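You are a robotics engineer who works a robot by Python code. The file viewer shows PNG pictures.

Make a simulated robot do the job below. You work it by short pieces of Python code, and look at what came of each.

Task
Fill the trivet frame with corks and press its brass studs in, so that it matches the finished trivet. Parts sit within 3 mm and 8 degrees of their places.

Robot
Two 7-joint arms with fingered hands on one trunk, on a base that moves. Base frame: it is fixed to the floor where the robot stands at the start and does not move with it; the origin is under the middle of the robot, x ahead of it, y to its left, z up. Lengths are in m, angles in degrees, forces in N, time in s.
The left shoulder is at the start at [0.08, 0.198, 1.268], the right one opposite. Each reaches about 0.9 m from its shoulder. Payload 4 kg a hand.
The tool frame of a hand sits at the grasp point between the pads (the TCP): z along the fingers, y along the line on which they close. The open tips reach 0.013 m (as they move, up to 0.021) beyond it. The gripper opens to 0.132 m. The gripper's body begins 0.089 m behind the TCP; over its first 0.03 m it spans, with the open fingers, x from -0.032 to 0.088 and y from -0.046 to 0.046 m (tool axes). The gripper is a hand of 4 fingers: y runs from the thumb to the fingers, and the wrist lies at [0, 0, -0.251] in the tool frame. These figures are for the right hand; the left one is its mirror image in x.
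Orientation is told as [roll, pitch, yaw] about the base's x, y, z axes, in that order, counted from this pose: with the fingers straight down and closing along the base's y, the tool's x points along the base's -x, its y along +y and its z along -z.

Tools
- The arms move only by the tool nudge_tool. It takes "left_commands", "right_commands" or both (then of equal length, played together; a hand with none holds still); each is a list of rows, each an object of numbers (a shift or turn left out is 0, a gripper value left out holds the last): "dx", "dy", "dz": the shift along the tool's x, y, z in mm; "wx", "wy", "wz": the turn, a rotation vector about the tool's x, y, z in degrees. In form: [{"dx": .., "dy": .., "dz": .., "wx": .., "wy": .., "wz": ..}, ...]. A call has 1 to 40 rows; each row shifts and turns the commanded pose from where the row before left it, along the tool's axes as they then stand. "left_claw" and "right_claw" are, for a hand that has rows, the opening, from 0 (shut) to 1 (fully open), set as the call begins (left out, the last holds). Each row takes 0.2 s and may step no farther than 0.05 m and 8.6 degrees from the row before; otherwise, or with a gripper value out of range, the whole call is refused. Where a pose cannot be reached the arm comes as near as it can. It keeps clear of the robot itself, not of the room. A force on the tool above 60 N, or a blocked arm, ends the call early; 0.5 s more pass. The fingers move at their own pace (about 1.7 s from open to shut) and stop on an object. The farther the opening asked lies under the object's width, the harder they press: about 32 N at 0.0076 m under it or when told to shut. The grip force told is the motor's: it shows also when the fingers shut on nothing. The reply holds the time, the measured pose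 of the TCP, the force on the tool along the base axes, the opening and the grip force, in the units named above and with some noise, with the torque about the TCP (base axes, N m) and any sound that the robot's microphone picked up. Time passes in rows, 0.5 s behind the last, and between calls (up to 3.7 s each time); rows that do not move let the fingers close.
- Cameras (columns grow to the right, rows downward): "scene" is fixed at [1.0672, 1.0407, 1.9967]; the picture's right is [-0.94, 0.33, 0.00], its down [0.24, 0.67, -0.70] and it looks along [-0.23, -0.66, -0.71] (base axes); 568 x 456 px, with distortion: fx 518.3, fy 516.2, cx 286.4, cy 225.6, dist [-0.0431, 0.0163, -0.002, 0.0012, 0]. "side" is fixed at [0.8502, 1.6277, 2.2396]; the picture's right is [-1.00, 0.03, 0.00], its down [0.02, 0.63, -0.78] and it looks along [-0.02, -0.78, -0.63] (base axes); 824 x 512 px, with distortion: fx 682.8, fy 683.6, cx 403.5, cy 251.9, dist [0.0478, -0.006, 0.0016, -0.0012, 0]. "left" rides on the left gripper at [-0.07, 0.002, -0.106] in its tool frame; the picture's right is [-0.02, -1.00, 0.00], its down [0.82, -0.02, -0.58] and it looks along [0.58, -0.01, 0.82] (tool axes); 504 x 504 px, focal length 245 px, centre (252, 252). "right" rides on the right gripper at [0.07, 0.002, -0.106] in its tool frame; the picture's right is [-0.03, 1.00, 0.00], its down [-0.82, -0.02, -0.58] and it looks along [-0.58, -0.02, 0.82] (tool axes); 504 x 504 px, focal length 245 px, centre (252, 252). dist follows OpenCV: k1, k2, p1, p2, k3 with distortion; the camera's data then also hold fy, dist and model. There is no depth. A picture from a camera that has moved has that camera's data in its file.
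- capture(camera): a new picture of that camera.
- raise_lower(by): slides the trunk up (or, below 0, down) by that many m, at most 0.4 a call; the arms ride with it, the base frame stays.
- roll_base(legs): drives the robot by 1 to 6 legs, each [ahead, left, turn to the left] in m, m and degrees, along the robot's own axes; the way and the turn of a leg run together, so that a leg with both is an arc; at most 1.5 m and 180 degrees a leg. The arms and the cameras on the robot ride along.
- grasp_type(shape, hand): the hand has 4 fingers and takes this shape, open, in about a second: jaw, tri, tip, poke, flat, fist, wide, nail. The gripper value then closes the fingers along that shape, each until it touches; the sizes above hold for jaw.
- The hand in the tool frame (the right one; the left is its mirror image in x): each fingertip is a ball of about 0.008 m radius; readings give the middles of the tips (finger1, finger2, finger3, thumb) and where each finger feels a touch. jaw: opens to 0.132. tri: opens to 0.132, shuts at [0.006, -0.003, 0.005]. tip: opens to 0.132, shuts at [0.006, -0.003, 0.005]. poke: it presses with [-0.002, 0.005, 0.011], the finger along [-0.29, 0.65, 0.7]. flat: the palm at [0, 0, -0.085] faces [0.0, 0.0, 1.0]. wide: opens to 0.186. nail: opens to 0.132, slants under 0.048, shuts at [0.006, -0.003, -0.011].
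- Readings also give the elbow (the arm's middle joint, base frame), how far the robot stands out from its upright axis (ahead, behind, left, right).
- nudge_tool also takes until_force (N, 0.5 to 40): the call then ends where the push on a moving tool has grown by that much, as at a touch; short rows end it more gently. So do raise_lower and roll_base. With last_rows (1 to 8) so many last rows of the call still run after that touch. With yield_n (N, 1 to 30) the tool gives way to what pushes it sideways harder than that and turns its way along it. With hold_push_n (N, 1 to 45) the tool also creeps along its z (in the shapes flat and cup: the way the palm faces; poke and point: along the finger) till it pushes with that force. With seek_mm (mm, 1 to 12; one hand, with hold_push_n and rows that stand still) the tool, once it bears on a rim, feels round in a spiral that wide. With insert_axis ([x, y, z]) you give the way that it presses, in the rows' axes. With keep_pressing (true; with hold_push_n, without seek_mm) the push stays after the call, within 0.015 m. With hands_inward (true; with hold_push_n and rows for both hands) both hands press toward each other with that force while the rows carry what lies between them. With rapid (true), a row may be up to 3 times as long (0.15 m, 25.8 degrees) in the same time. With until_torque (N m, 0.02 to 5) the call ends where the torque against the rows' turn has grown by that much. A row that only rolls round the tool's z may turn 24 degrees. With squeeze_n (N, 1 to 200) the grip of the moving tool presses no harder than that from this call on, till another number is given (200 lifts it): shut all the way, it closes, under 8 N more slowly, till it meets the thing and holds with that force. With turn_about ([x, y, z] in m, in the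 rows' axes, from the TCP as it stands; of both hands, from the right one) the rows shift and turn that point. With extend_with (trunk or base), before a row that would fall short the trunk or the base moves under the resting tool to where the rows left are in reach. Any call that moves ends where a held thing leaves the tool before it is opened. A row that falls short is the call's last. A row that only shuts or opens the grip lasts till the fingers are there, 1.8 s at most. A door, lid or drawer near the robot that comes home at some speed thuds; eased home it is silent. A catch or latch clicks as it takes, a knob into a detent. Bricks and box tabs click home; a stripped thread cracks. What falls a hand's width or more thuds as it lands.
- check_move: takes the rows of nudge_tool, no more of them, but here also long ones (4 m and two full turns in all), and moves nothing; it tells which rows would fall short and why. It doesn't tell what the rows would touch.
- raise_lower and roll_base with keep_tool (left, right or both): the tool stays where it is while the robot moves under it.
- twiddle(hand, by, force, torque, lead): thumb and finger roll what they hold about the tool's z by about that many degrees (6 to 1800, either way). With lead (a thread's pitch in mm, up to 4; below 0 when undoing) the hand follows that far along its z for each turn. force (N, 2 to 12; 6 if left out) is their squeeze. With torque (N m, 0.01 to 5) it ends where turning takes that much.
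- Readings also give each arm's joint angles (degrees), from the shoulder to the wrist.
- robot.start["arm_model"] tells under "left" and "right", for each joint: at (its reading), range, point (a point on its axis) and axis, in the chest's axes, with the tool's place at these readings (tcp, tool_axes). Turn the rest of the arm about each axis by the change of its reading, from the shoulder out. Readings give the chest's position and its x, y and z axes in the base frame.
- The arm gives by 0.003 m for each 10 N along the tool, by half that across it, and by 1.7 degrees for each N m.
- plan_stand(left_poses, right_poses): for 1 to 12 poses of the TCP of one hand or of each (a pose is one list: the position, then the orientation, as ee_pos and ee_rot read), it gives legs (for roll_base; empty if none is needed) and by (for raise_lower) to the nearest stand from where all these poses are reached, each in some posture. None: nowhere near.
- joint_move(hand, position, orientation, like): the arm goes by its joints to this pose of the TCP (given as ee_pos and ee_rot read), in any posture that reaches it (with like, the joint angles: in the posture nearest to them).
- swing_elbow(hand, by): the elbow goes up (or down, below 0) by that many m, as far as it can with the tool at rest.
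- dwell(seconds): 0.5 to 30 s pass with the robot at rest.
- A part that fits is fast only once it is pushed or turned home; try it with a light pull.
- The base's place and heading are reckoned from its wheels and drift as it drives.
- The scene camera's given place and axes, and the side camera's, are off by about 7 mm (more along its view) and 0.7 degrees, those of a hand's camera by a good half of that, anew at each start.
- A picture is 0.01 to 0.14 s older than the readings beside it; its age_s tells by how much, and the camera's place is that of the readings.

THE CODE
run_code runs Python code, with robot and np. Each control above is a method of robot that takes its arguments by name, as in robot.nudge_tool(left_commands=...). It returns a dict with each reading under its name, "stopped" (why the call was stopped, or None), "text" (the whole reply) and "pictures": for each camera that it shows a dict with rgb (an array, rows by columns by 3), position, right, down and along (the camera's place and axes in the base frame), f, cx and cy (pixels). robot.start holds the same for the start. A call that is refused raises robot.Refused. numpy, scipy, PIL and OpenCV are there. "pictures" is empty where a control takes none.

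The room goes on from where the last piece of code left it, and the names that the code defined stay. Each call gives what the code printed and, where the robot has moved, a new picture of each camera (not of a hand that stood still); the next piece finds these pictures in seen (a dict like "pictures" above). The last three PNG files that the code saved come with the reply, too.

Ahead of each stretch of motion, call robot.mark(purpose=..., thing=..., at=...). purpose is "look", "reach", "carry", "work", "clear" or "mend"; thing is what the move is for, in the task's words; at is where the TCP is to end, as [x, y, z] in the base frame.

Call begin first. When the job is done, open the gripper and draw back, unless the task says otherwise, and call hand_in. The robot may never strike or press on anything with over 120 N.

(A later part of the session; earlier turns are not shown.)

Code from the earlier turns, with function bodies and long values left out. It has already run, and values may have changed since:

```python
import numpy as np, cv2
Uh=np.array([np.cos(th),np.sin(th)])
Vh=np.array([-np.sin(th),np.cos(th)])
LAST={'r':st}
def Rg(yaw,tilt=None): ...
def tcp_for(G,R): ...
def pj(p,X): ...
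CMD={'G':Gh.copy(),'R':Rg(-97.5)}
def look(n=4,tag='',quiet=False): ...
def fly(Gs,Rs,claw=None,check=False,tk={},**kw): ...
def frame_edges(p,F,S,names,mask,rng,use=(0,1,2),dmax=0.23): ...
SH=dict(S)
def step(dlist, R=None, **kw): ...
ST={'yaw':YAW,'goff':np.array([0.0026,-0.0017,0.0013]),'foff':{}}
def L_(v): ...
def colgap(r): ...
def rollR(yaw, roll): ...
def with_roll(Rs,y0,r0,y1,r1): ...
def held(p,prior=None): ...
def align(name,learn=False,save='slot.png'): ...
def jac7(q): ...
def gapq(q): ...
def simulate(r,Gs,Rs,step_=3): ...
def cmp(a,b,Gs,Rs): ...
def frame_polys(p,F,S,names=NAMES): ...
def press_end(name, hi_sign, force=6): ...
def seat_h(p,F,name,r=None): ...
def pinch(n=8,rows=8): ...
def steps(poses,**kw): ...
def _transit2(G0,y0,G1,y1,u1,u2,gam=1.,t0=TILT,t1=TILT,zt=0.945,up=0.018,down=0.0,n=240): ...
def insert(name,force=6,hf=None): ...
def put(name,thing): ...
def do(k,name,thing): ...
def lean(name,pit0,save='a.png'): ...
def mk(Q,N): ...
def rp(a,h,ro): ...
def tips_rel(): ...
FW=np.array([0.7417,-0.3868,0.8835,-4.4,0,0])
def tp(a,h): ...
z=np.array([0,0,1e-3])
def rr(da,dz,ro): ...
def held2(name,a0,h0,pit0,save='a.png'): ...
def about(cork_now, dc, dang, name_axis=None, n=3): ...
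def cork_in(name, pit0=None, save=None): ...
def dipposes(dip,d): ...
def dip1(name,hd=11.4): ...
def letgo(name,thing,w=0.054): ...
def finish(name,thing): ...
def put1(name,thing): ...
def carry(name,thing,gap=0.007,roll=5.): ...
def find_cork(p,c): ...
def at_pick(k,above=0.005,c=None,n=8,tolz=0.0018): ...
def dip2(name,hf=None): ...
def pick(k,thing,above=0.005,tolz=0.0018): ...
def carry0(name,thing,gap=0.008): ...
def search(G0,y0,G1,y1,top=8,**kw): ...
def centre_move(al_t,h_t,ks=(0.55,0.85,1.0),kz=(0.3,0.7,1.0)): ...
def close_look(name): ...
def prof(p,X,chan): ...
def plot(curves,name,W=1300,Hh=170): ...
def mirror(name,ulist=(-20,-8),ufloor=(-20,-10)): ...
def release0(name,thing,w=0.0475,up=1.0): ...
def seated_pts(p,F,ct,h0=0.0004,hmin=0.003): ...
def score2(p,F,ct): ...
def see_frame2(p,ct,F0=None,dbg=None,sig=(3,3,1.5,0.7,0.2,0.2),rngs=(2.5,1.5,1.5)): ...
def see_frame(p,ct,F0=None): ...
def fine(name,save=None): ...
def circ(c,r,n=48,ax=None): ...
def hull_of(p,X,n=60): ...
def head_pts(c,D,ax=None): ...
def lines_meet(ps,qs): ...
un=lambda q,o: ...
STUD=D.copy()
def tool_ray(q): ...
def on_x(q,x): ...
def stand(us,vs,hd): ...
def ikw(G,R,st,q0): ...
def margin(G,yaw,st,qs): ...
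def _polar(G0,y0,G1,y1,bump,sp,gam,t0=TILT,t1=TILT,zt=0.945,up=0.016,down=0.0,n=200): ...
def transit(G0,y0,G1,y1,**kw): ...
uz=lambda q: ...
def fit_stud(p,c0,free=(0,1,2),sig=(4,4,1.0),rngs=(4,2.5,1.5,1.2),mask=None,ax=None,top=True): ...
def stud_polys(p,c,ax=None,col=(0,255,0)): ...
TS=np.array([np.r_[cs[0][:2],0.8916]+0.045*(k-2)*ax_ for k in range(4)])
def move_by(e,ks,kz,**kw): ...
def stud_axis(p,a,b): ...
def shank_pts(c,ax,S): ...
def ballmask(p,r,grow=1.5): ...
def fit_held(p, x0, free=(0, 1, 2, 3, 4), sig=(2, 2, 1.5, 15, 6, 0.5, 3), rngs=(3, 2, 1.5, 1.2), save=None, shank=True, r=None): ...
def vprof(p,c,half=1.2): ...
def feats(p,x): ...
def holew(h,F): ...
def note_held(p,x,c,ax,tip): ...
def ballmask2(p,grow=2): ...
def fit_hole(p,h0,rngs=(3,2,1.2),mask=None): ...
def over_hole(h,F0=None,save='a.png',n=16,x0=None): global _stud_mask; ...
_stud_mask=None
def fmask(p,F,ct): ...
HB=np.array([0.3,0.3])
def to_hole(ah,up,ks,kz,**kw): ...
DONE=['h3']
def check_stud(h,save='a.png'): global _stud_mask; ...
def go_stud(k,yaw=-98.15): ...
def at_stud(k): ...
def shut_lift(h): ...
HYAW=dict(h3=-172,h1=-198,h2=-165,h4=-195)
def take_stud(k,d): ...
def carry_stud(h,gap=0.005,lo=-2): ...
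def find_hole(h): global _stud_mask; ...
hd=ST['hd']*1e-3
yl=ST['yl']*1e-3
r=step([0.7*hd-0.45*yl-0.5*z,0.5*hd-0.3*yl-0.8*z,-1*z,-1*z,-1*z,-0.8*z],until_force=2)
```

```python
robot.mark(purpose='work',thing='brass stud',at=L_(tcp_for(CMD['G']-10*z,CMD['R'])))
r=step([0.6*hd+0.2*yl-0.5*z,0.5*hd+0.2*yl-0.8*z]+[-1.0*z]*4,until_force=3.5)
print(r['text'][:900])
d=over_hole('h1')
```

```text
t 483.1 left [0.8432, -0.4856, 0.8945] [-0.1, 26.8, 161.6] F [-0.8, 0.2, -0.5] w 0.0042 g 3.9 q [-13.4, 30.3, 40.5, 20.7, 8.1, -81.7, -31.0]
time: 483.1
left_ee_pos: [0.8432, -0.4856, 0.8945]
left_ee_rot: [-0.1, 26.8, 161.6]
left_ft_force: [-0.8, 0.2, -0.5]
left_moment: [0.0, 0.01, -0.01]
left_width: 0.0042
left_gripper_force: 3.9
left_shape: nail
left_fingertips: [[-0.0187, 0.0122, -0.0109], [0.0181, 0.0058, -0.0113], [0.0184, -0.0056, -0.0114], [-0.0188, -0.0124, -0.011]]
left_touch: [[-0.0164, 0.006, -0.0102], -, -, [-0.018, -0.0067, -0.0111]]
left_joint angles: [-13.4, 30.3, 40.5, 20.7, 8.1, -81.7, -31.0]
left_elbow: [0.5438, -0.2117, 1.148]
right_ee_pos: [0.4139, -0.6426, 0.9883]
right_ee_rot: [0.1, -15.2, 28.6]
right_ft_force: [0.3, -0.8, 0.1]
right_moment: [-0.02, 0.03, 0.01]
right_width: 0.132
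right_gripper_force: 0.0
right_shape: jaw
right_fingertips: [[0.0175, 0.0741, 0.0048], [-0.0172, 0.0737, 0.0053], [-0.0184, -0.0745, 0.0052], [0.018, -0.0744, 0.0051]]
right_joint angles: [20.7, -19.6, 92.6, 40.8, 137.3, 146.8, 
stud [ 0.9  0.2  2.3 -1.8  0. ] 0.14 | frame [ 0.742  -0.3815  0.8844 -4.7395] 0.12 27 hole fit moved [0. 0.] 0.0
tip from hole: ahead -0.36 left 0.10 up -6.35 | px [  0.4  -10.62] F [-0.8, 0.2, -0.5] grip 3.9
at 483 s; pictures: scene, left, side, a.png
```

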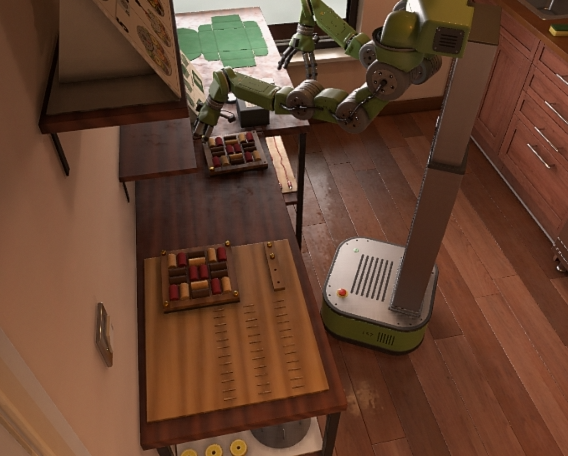

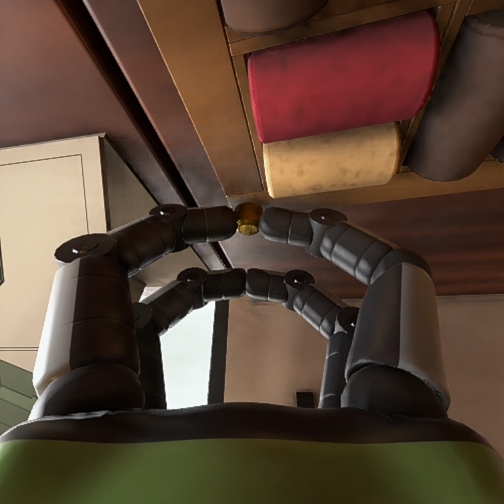

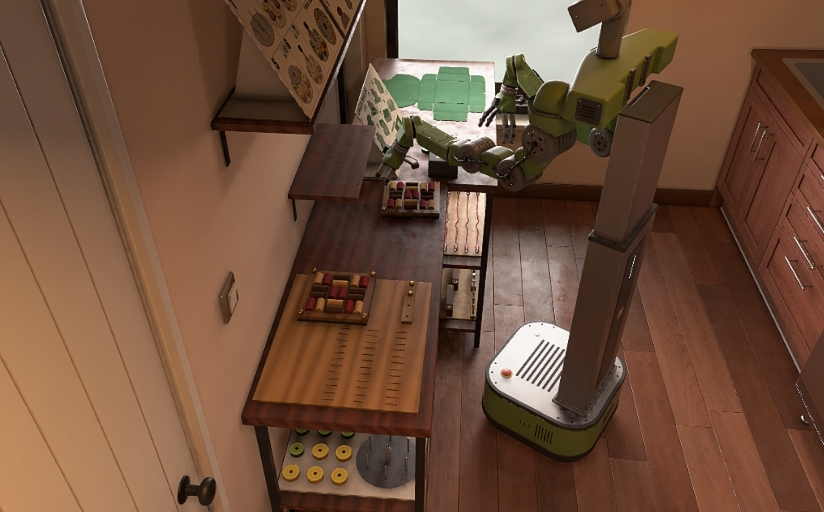

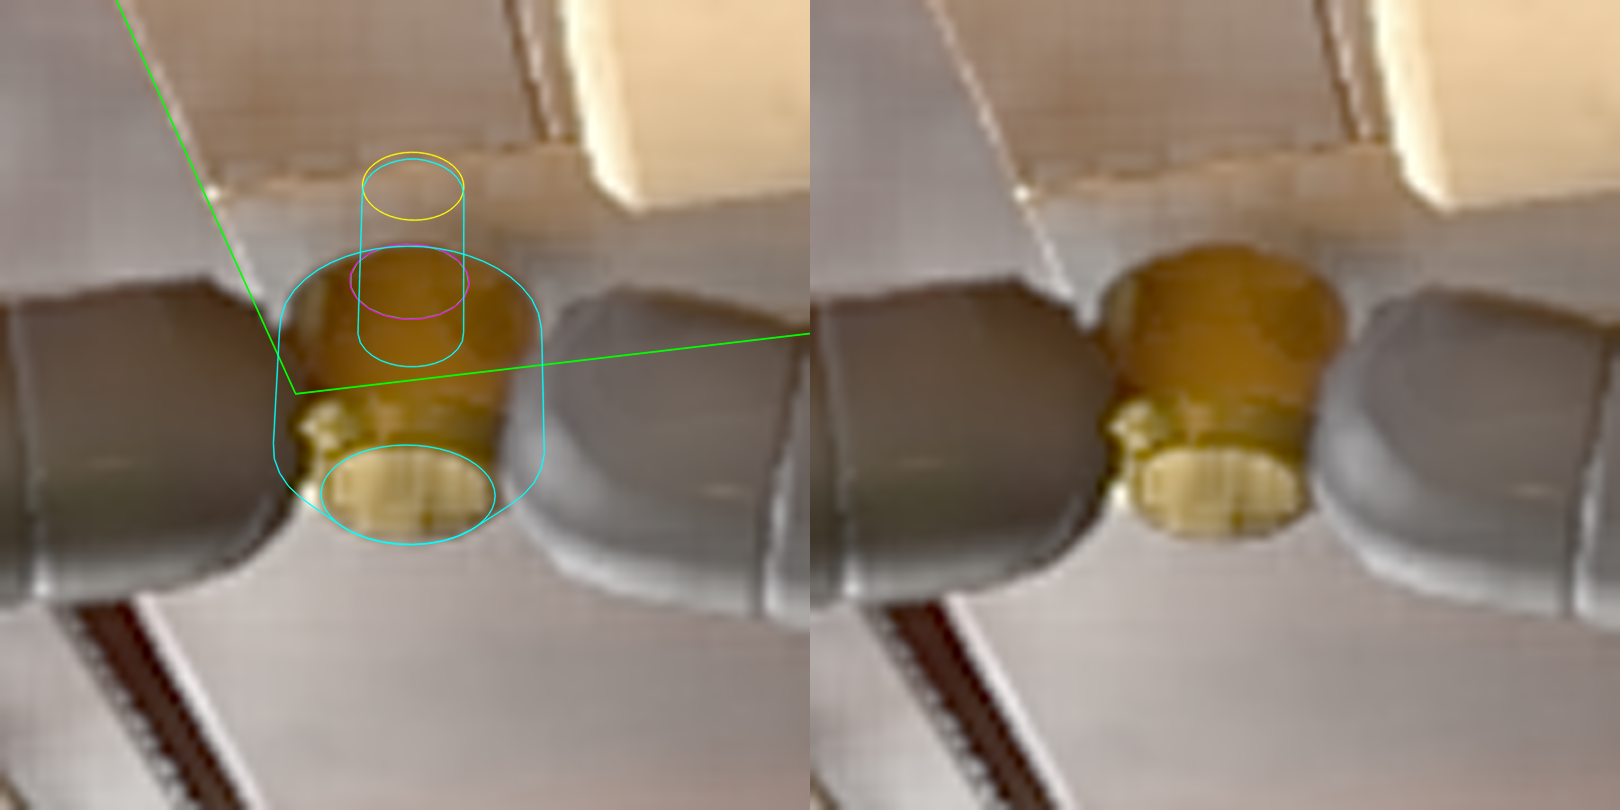

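```python
r=step([-1.0*z]*8,until_force=3.5)
print([l for l in r['text'].split('\n') if 'heard' in l or 'stopped' in l or 'touch' in l])
d=over_hole('h1')
```

```text
t 484.9 STOPPED stopped in row 6 (left hand): the force on the tool changed by as much as was asked; the commanded pose now lies on the row's line, as far along as the tool got left [0.845, -0.4875, 0.8933] [-0.1, 26.8, 161.6] F [-1.0, 0.7, 1.3] w 0.0043 g 8.2 q [-13.4, 30.7, 39.9, 20.5, 7.9, -81.3, -31.0]
['left_touch: [[-0.0184, 0.0055, -0.0105], -, -, [-0.0179, -0.0073, -0.0101]]', "stopped in row 6 (left hand): the force on the tool changed by as much as was asked; the commanded pose now lies on the row's line, as far along as the tool got"]
stud [ 0.7  0.3  2.5 -2.8 -1.8] 0.22 | frame [ 0.7417 -0.382   0.8851 -4.6502] 0.16 26 hole fit moved [0. 0.] 0.0
tip from hole: ahead 2.07 left 0.01 up -8.00 | px [  0.09 -10.21] F [-1.0, 0.7, 1.3] grip 8.2
at 485 s; pictures: scene, side, a.png
```

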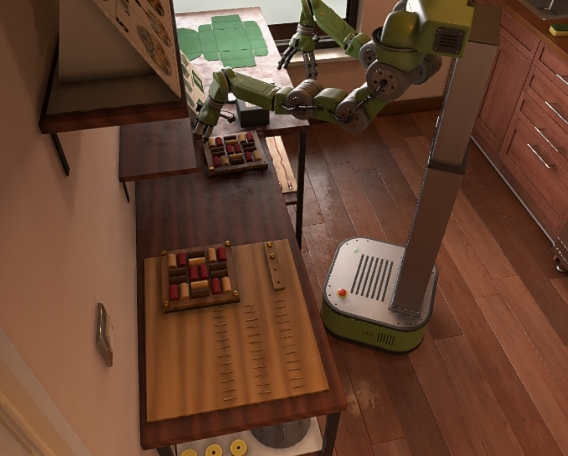

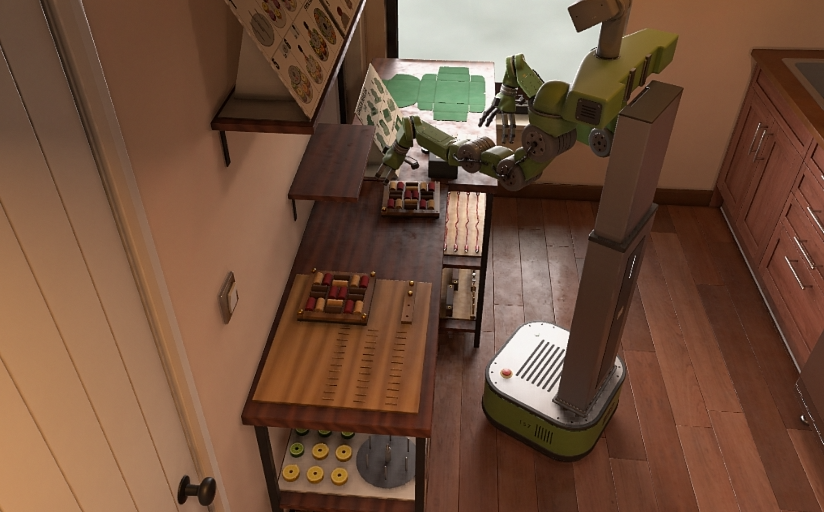

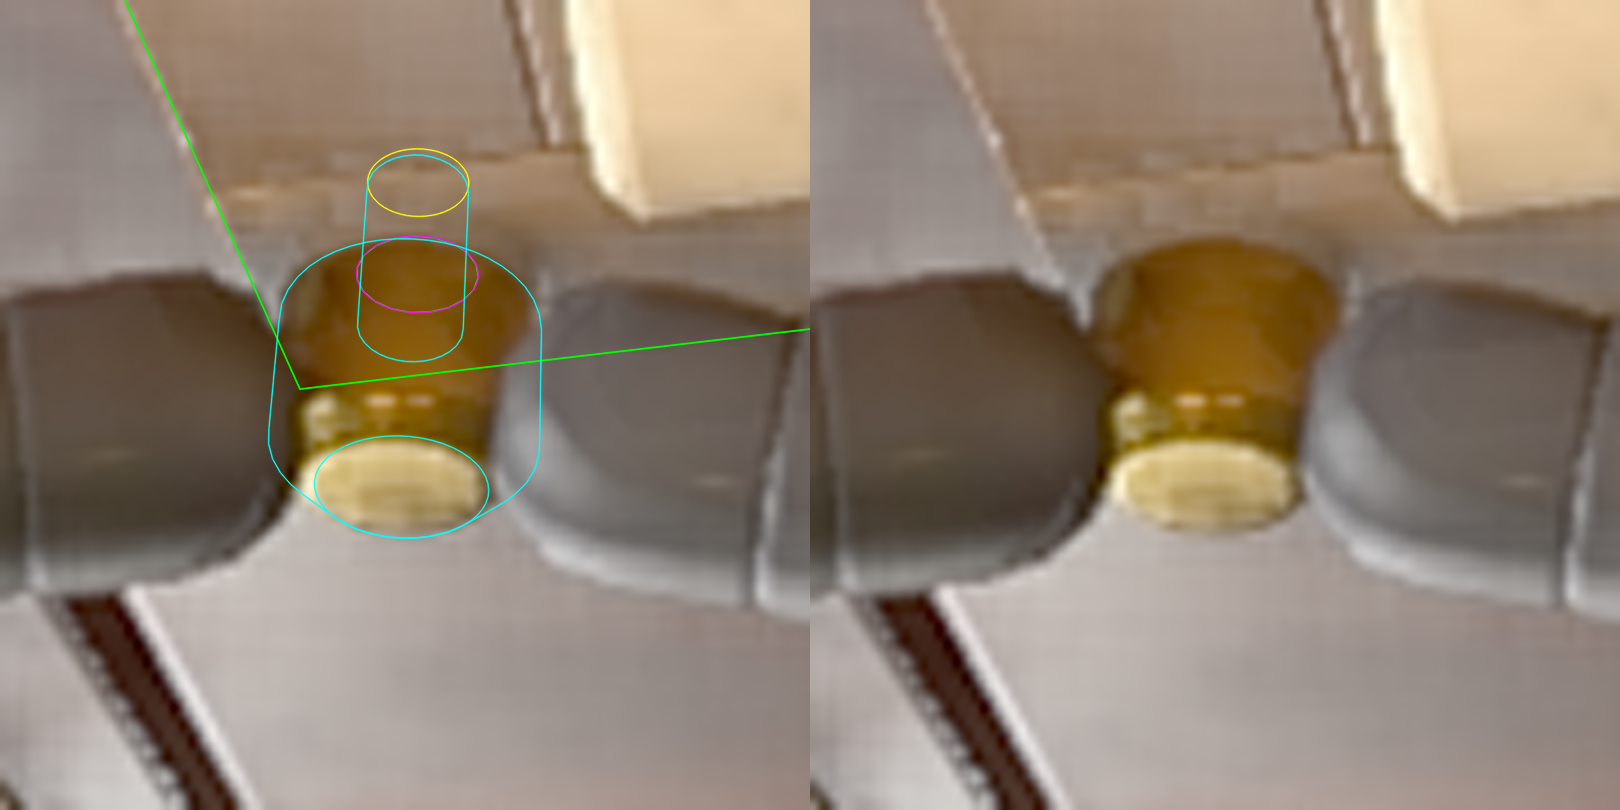

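```python
r=step([-0.5*hd-0.8*z,-0.4*hd-1.0*z]+[-1.0*z]*7,until_force=6)
print([l for l in r['text'].split('\n') if 'heard' in l or 'stopped' in l or 'touch' in l or 'tips' in l])
d=over_hole('h1')
```

```text
t 486.6 STOPPED stopped in row 6 (left hand): the force on the tool changed by as much as was asked; the commanded pose now lies on the row's line, as far along as the tool got left [0.844, -0.4862, 0.8909] [0.0, 26.7, 161.7] F [-2.0, 2.5, 2.6] w 0.0047 g 7.7 q [-13.4, 30.8, 39.6, 20.3, 7.9, -81.0, -31.0]
  !! heard: snap
['left_fingertips: [[-0.0187, 0.0122, -0.0109], [0.0181, 0.0058, -0.0113], [0.0184, -0.0056, -0.0114], [-0.0177, -0.0125, -0.0116]]', 'left_touch: [[-0.0192, 0.0062, -0.0088], -, -, [-0.018, -0.0078, -0.0099]]', 'right_fingertips: [[0.0175, 0.0741, 0.0048], [-0.0172, 0.0737, 0.0053], [-0.0184, -0.0745, 0.0052], [0.018, -0.0744, 0.0051]]', 'heard: snap', "stopped in row 6 (left hand): the force on the tool changed by as much as was asked; the commanded pose now lies on the row's line, as far along as the tool got"]
stud [ 0.7  0.6  3.  -4.4  0.3] 0.15 | frame [ 0.743  -0.3819  0.8842 -4.6184] 0.09 25 hole fit moved [0. 0.] 0.0
tip from hole: ahead 0.14 left 0.02 up -8.90 | px [  0.3  -14.23] F [-2.0, 2.5, 2.6] grip 7.7
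at 487 s; pictures: scene, side, a.png
```

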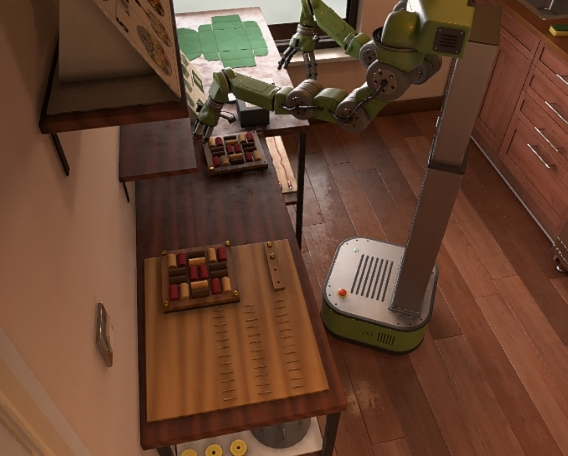

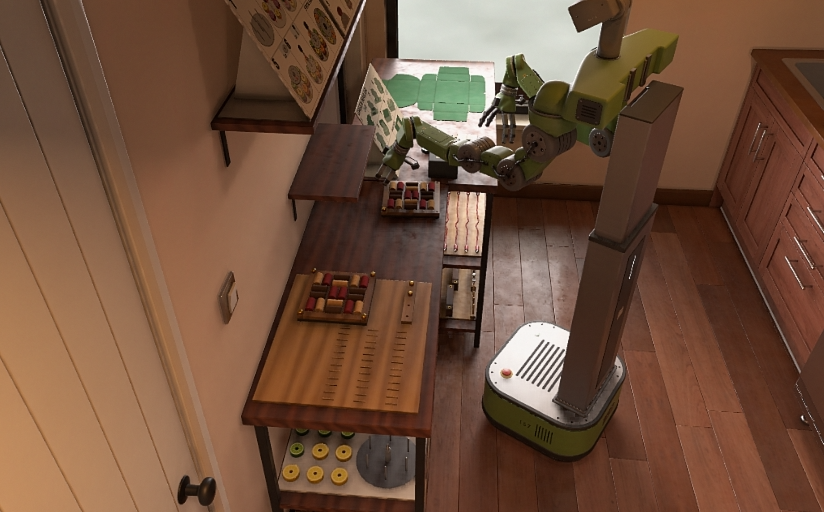

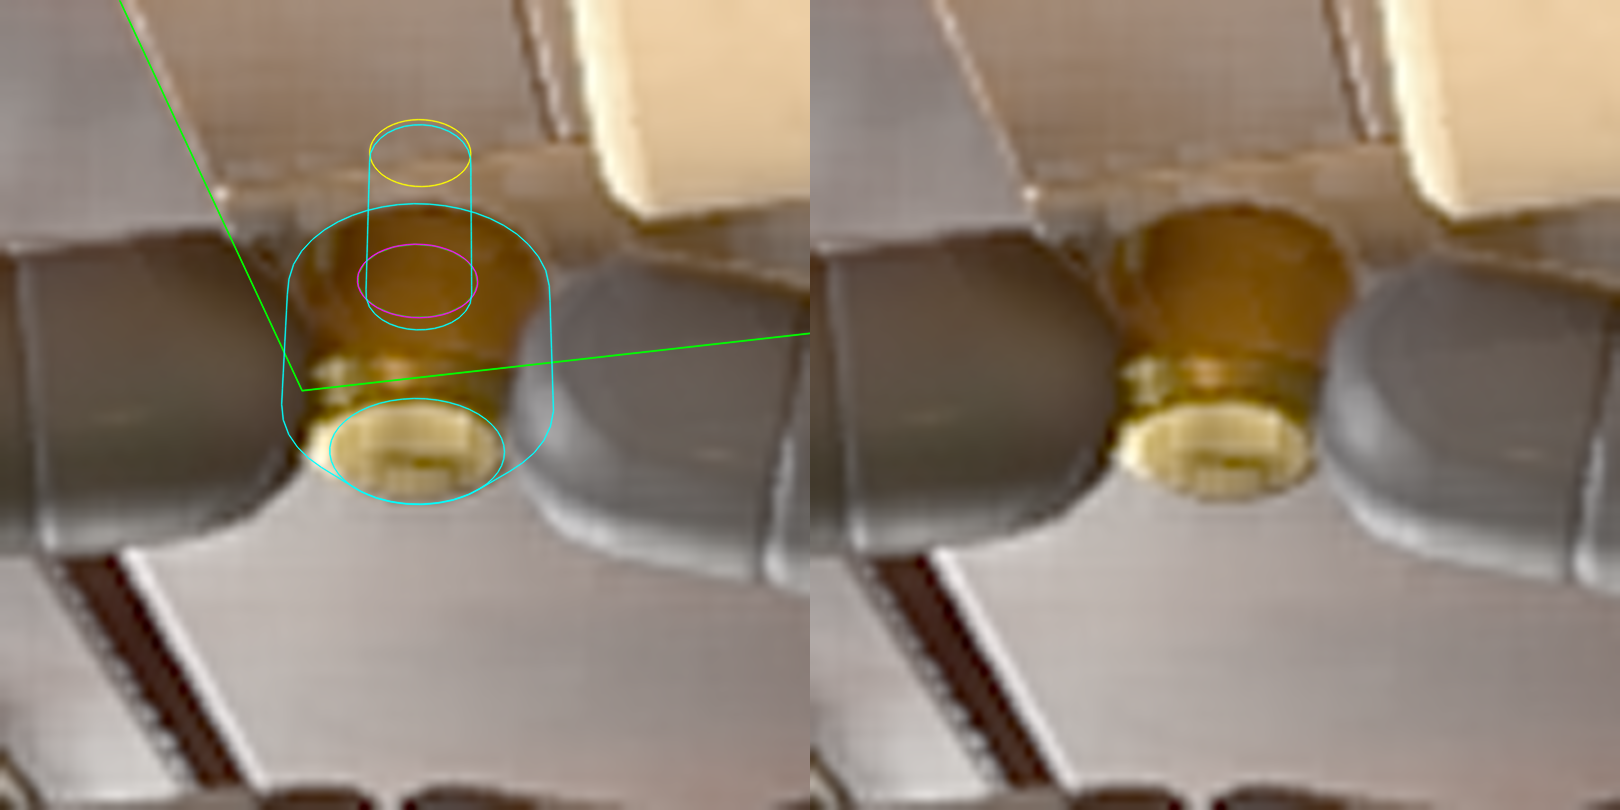

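```python
r=step([1.2*z-0.3*hd]+[1.2*z]*3+[0*z]*3)
print([l for l in r['text'].split('\n') if 'heard' in l or 'stopped' in l or 'left_touch' in l or 'mean' in l])
d=over_hole('h1',save='b.png')
```

```text
t 488.1 left [0.8425, -0.4869, 0.8966] [0.0, 27.1, 161.7] F [-0.6, 1.1, -1.6] w 0.0035 g 7.9 q [-13.5, 29.7, 41.1, 21.0, 8.1, -81.9, -30.8]
['left_mean force: [-0.97, 0.71, -4.07]', 'left_touch: [[-0.0184, 0.0052, -0.0045], -, -, [-0.0204, -0.0067, -0.005]]', 'right_mean force: [0.4, 0.34, 0.2]']
stud [ 0.7 -0.6  3.4 -2.7 -3.4] 0.14 | frame [ 0.7421 -0.3826  0.8843 -4.7651] 0.19 28 hole fit moved [0. 0.] 0.0
tip from hole: ahead -0.99 left 0.20 up -3.07 | px [ 0.53 -6.19] F [-0.6, 1.1, -1.6] grip 7.9
at 488 s; pictures: scene, left, side, b.png
```

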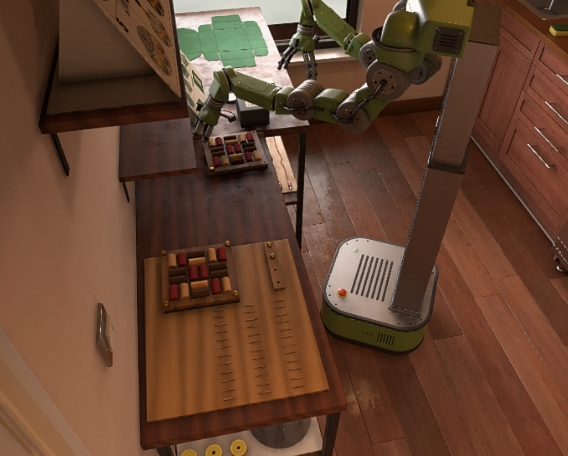

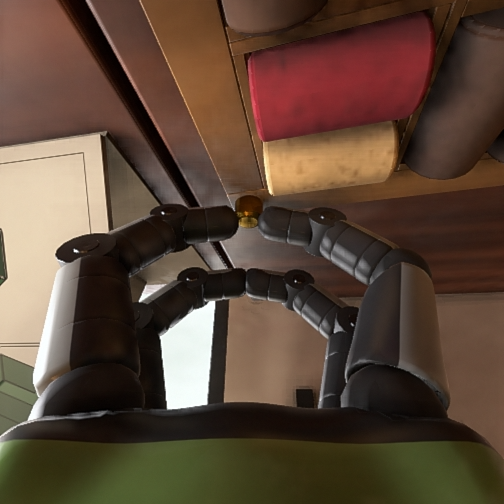

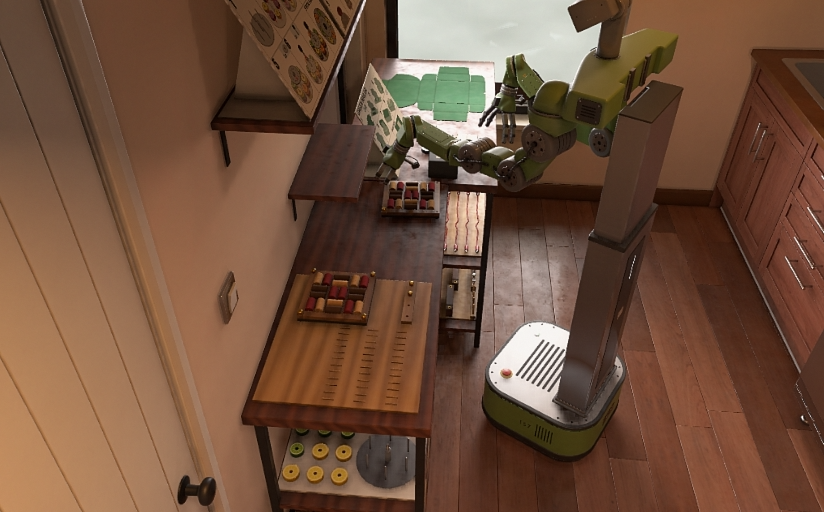

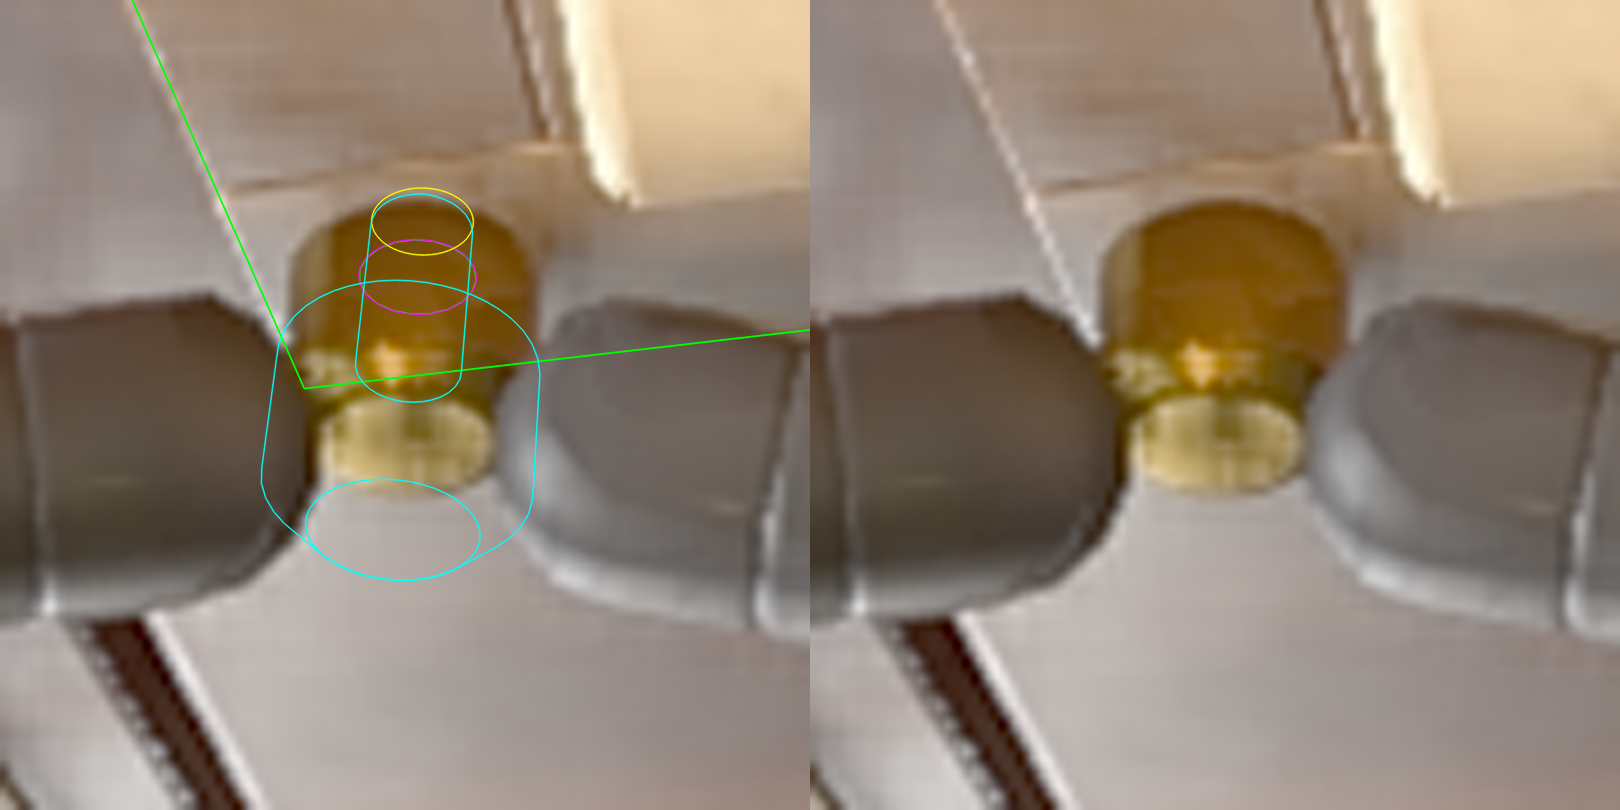

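```python
robot.mark(purpose='clear',thing='brass stud',at=L_(tcp_for(CMD['G']+8*z,CMD['R'])))
r=step([0.5*z,1.5*z,3*z,3*z],left_claw=0.026/0.132)
check_stud('h1'); DONE.append('h1')
```

```text
t 490.3 left [0.8426, -0.4855, 0.9036] [-0.1, 26.9, 161.7] F [0.1, -0.4, -0.9] w 0.0274 g 0.0 q [-13.4, 29.4, 42.4, 21.0, 8.8, -83.4, -30.6]
h1 gap under the head mm 0.4 off [-0.   0.2] fit 0.15 frame [ 0.7423 -0.3818  0.8843 -4.7456] 0.09 33
at 490 s; pictures: scene, left, side, a.png
```

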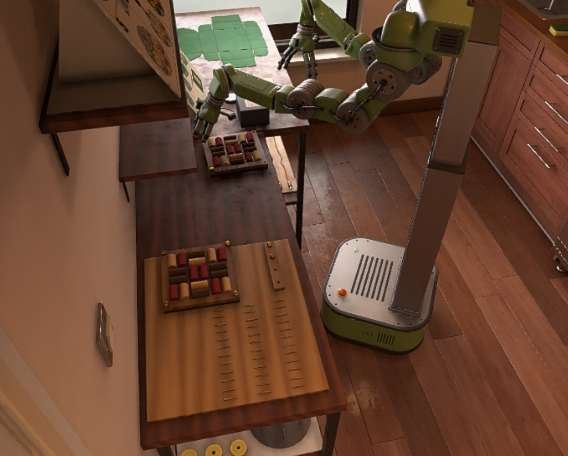

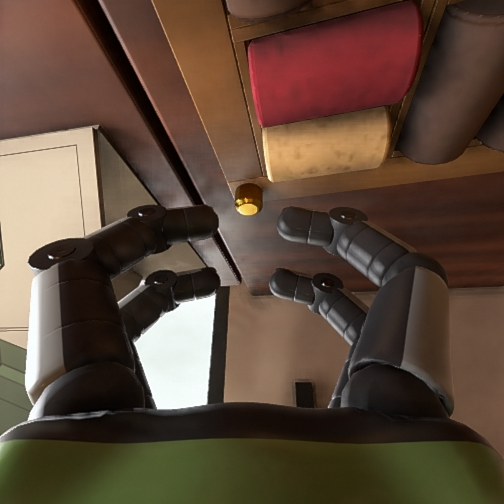

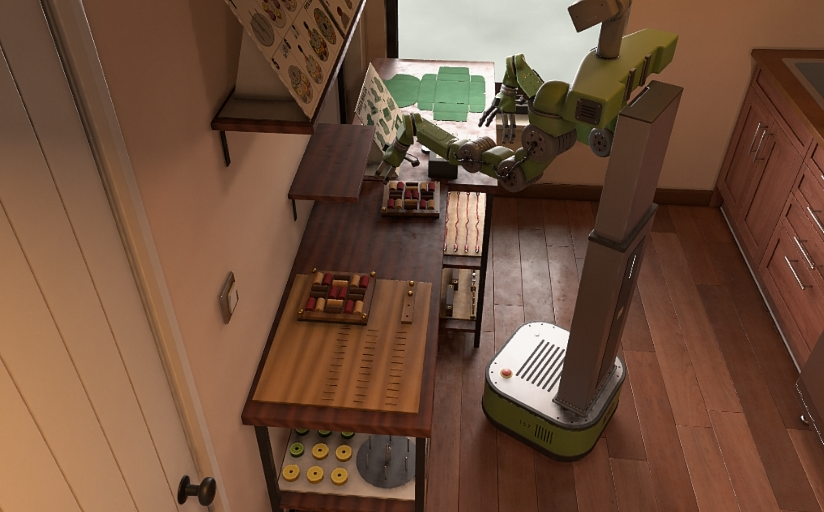

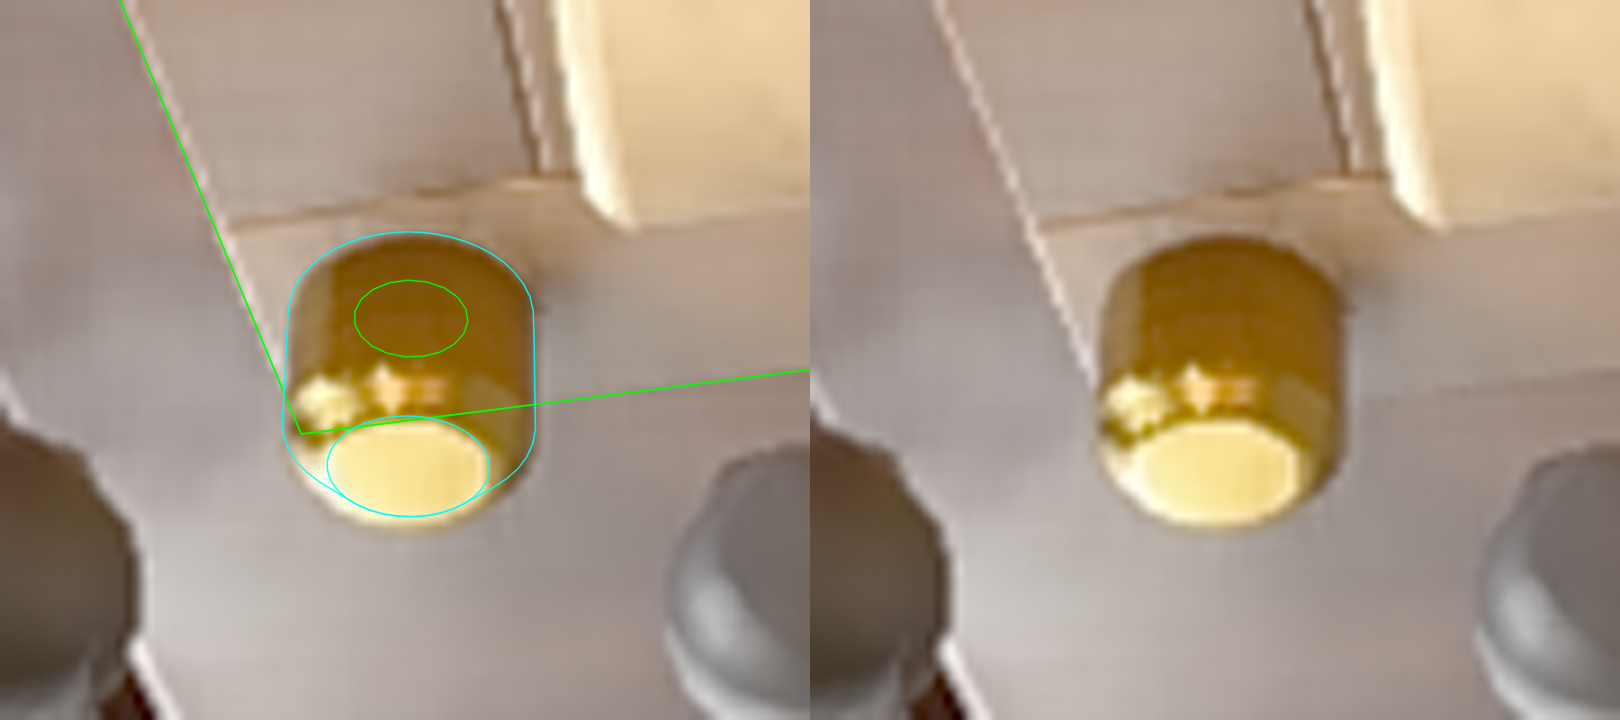

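```python
print([ (h,holew(h,FW).round(4)) for h in HYAW])
```

```text
[('h3', array([ 0.8404, -0.2985,  0.8836])), ('h1', array([ 0.8263, -0.4796,  0.8836])), ('h2', array([ 0.6452, -0.4655,  0.8836])), ('h4', array([ 0.6593, -0.2844,  0.8836]))]
at 490 s; pictures: none, as the robot has not moved
```

```python
_stud_mask=None
c,d=go_stud(1)
```

```text
path: bump -0.070 at 0.33 turn 1.0 shelf gap 0.027 column gap 0.015 rows 21 J3max 91 J6max 117
Traceback (most recent call last):
  File "code184", line 2, in <module>
    c,d=go_stud(1)
        ~~~~~~~^^^
  File "code170", line 5, in go_stud
    Gs,Rs=transit(CMD['G'],ST['yaw'],G,yaw,t0=ST['tilt'],t1=25,up=0.004,down=0.014)
          ~~~~~~~^^^^^^^^^^^^^^^^^^^^^^^^^^^^^^^^^^^^^^^^^^^^^^^^^^^^^^^^^^^^^^^^^^
  File "code152", line 27, in transit
    if best[4]<min(0.025,need-0.003) or best[5]<0.018: raise RuntimeError('tight path')
                                                       ^^^^^^^^^^^^^^^^^^^^^^^^^^^^^^^^
RuntimeError: tight path
at 490 s; pictures: none, as the robot has not moved
```

```python
for k in (1,0):
  for yaw in (-98,-88,-78,-68,-58):
    G=TS[k]+[0,0,0.0035]-ST['rcp']
    try:
        print(k,yaw,end=' ')
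        Gs,Rs=transit(CMD['G'],ST['yaw'],G,yaw,t0=ST['tilt'],t1=25,up=0.004,down=0.014)
        qs=simulate(LAST['r'],Gs,Rs,4); print('   end gap',round(gapq(qs[-1]),3),qs[-1].round(0))
    except RuntimeError as e: print('   ',e)
```

```text
1 -98 path: bump -0.070 at 0.33 turn 1.0 shelf gap 0.027 column gap 0.015 rows 21 J3max 91 J6max 117
    tight path
1 -88 path: bump -0.070 at 0.33 turn 1.0 shelf gap 0.027 column gap 0.024 rows 21 J3max 91 J6max 122
   end gap 0.026 [  47.  -27.   86.   40.   14. -117.   29.]
1 -78 path: bump -0.070 at 0.33 turn 1.0 shelf gap 0.027 column gap 0.036 rows 22 J3max 92 J6max 126
   end gap 0.037 [  47.  -23.   86.   34.   16. -122.   41.]
1 -68 path: bump -0.070 at 0.33 turn 1.0 shelf gap 0.025 column gap 0.048 rows 23 J3max 92 J6max 130
   end gap 0.049 [  47.  -19.   87.   28.   19. -126.   53.]
1 -58 path: bump -0.070 at 0.33 turn 1.0 shelf gap 0.022 column gap 0.060 rows 24 J3max 92 J6max 134
   end gap 0.061 [  48.  -14.   87.   21.   23. -129.   65.]
0 -98 path: bump -0.055 at 0.33 turn 1.7 shelf gap 0.027 column gap 0.010 rows 21 J3max 92 J6max 119
    tight path
0 -88 path: bump -0.055 at 0.33 turn 1.7 shelf gap 0.023 column gap 0.020 rows 22 J3max 93 J6max 123
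   end gap 0.021 [  40.  -31.   89.   41.   16. -121.   37.]
0 -78 path: bump -0.070 at 0.33 turn 1.7 shelf gap 0.027 column gap 0.030 rows 23 J3max 94 J6max 127
   end gap 0.032 [  40.  -27.   90.   34.   18. -125.   49.]
0 -68 path: bump -0.070 at 0.33 turn 1.7 shelf gap 0.026 column gap 0.042 rows 24 J3max 94 J6max 131
   end gap 0.043 [  41.  -23.   90.   28.   22. -129.   61.]
0 -58 path: bump -0.085 at 0.33 turn 1.7 shelf gap 0.027 column gap 0.054 rows 25 J3max 94 J6max 134
   end gap 0.055 [  42.  -18.   91.   21.   26. -132.   73.]
at 490 s; pictures: none, as the robot has not moved
```

```python
c,d=go_stud(1,-80)
```

```text
path: bump -0.070 at 0.33 turn 1.0 shelf gap 0.027 column gap 0.033 rows 22 J3max 92 J6max 125
t 495.8 left [0.7663, 0.1513, 0.8913] [0.2, 24.9, -80.0] F [-0.4, 0.1, -0.1] w 0.0267 g 0.0 q [46.4, -24.4, 87.4, 34.1, 15.6, -119.6, 39.0]
column gap 0.034
at stud G [0.7699 0.1305 0.894 ] read-cmd [ 2.   0.8 -5.1] [-0.07 -0.2  -0.08]
stud top from pinch: ahead 0.9 across -0.5 up -2.8 fit 0.13 [0.7693 0.1313 0.8912]
at 496 s; pictures: scene, left, side, a.png
```

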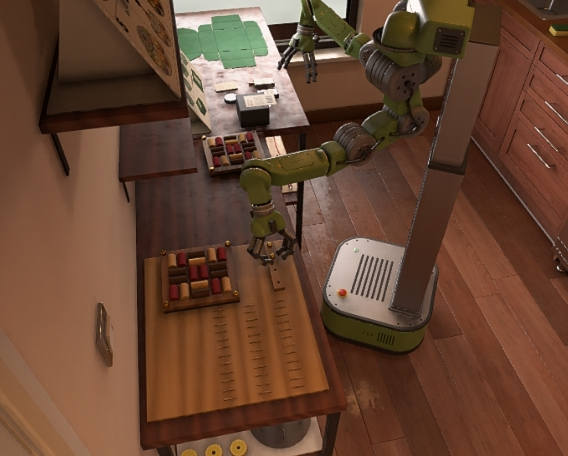

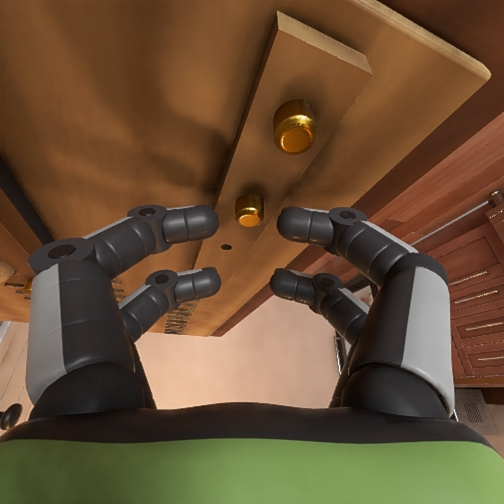

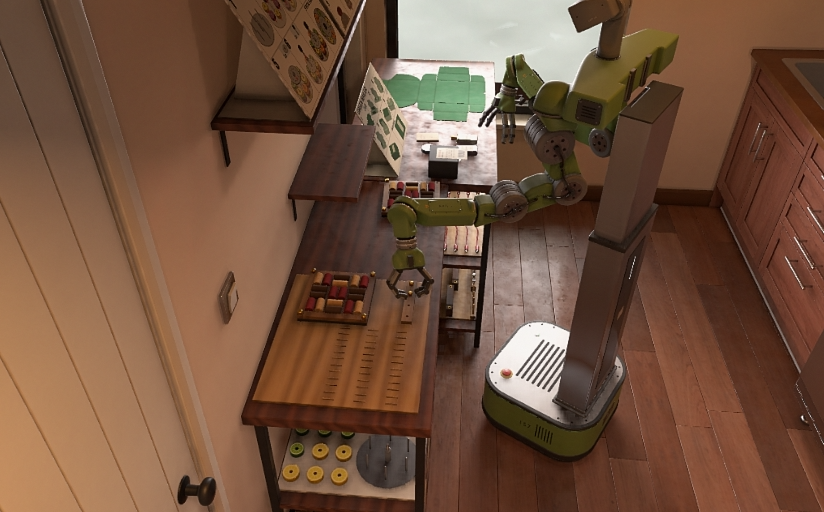

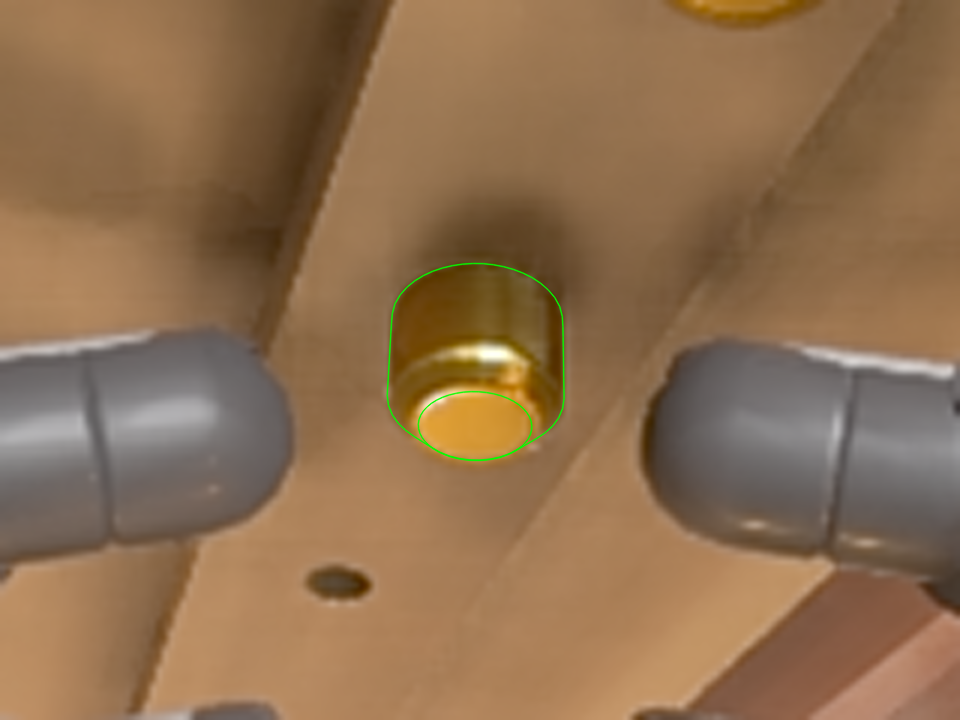

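```python
take_stud(1,d)
```

```text
t 499.3 left [0.7648, 0.1537, 0.8885] [0.2, 24.9, -80.0] F [0.1, -0.1, 3.5] w 0.0207 g 0.1 q [46.6, -24.0, 85.5, 36.8, 16.3, -120.9, 39.1]
[[-0.0226, 0.0124, -0.0041], None, None, [-0.0231, -0.012, -0.0038]]
at stud G [0.7684 0.1329 0.8912] read-cmd [ 2.   0.8 -4.4] [-0.07 -0.2  -0.08]
stud top from pinch: ahead 0.4 across 0.3 up 0.7 fit 0.18 [0.7687 0.1334 0.8919]
at 499 s; pictures: scene, left, side, a.png
```

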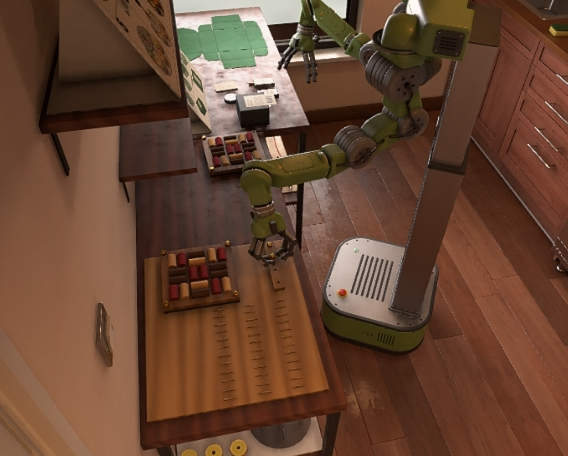

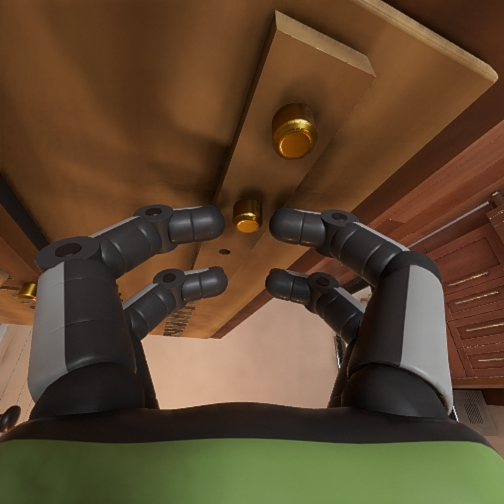

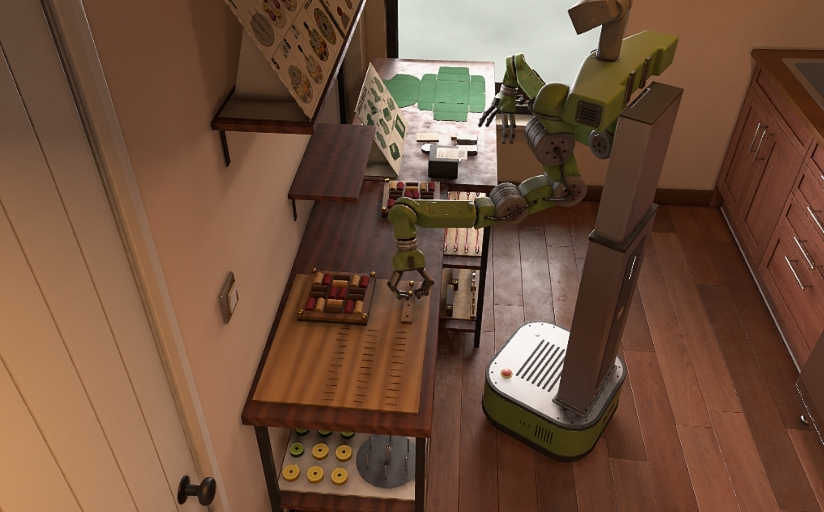

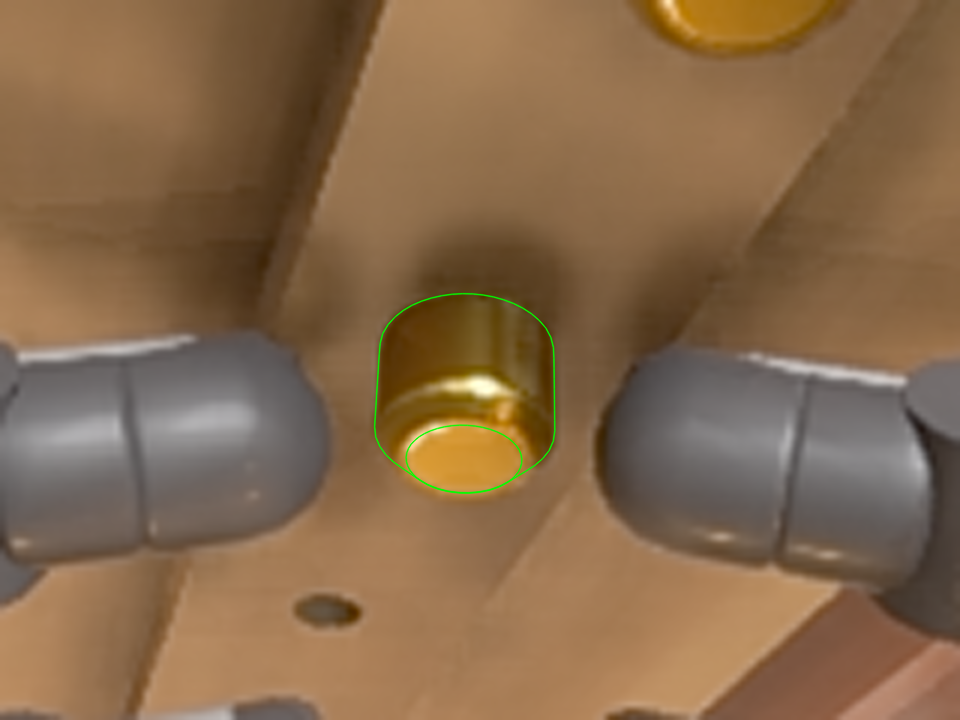

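```python
shut_lift('h4')
for h in ('h4','h2'):
  for yaw in ((-195,-180,-165,-150) if h=='h4' else (-165,-150)):
    R=Rg(yaw,27); G=holew(h,FW)+[0,0,0.005]-R@ST['tipT']-ST['rc']
    try:
        print(h,yaw,end=' ')
        Gs,Rs=transit(CMD['G'],ST['yaw'],G,yaw,t0=ST['tilt'],t1=27,up=0.002,down=0.008)
        qs=simulate(LAST['r'],Gs,Rs,4); print('   end gap',round(gapq(qs[-1]),3),qs[-1].round(0))
    except RuntimeError as e: print('   ',e)
```

```text
t 500.6 left [0.7648, 0.154, 0.8884] [0.2, 24.9, -79.9] F [-1.1, -0.6, 2.4] w 0.006 g 8.3 q [46.6, -24.0, 85.5, 36.7, 16.4, -120.9, 39.1]
[[-0.0173, 0.0121, -0.0109], [0.0188, 0.0056, -0.0108], [0.0172, -0.0054, -0.0101], [-0.0183, -0.0127, -0.0117]] [[-0.02, 0.007, -0.0099], None, None, [-0.02, -0.0071, -0.0096]]
t 501.9 left [0.7646, 0.1538, 0.9096] [0.2, 24.9, -80.0] F [1.2, 0.0, -0.2] w 0.005 g 3.9 q [46.6, -24.9, 88.8, 36.9, 18.2, -124.5, 40.1]
[[-0.0173, 0.0121, -0.0109], [0.0188, 0.0056, -0.0108], [0.0179, -0.0067, -0.0108], [-0.0183, -0.0127, -0.0117]] [[-0.0202, 0.0068, -0.0112], None, None, [-0.0188, -0.0066, -0.0109]]
lifted G [0.7682 0.133  0.9123] read-cmd [ 1.8  0.9 -5.3] [-0.07 -0.2  -0.08]
held [10.6  0.2 -3.9 33.8  1. ] 0.14
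h4 -195 path: bump 0.080 at 0.67 turn 1.0 shelf gap 0.034 column gap 0.031 rows 19 J3max 92 J6max 127
   end gap 0.06 [ -15.  -47.   84.   68.   15. -101.  -22.]
h4 -180 path: bump 0.065 at 0.67 turn 1.0 shelf gap 0.046 column gap 0.032 rows 18 J3max 92 J6max 128
   end gap 0.068 [ -18.  -44.   86.   62.   12. -107.   -3.]
h4 -165 path: bump 0.050 at 0.50 turn 1.0 shelf gap 0.043 column gap 0.032 rows 17 J3max 92 J6max 128
   end gap 0.07 [ -20.  -40.   89.   54.   12. -115.   17.]
h4 -150 path: bump 0.020 at 0.67 turn 0.6 shelf gap 0.063 column gap 0.032 rows 16 J3max 93 J6max 127
   end gap 0.068 [ -20.  -34.   90.   44.   15. -122.   36.]
h2 -165 path: bump -0.055 at 0.67 turn 0.6 shelf gap 0.052 column gap 0.032 rows 20 J3max 91 J6max 127
   end gap 0.106 [ -32.    9.   64.   22.   11. -114.   30.]
h2 -150 path: bump -0.055 at 0.67 turn 1.0 shelf gap 0.065 column gap 0.032 rows 19 J3max 91 J6max 131
   end gap 0.123 [ -32.   18.   59.   16.   14. -120.   48.]
at 502 s; pictures: scene, left, side, a.png
```

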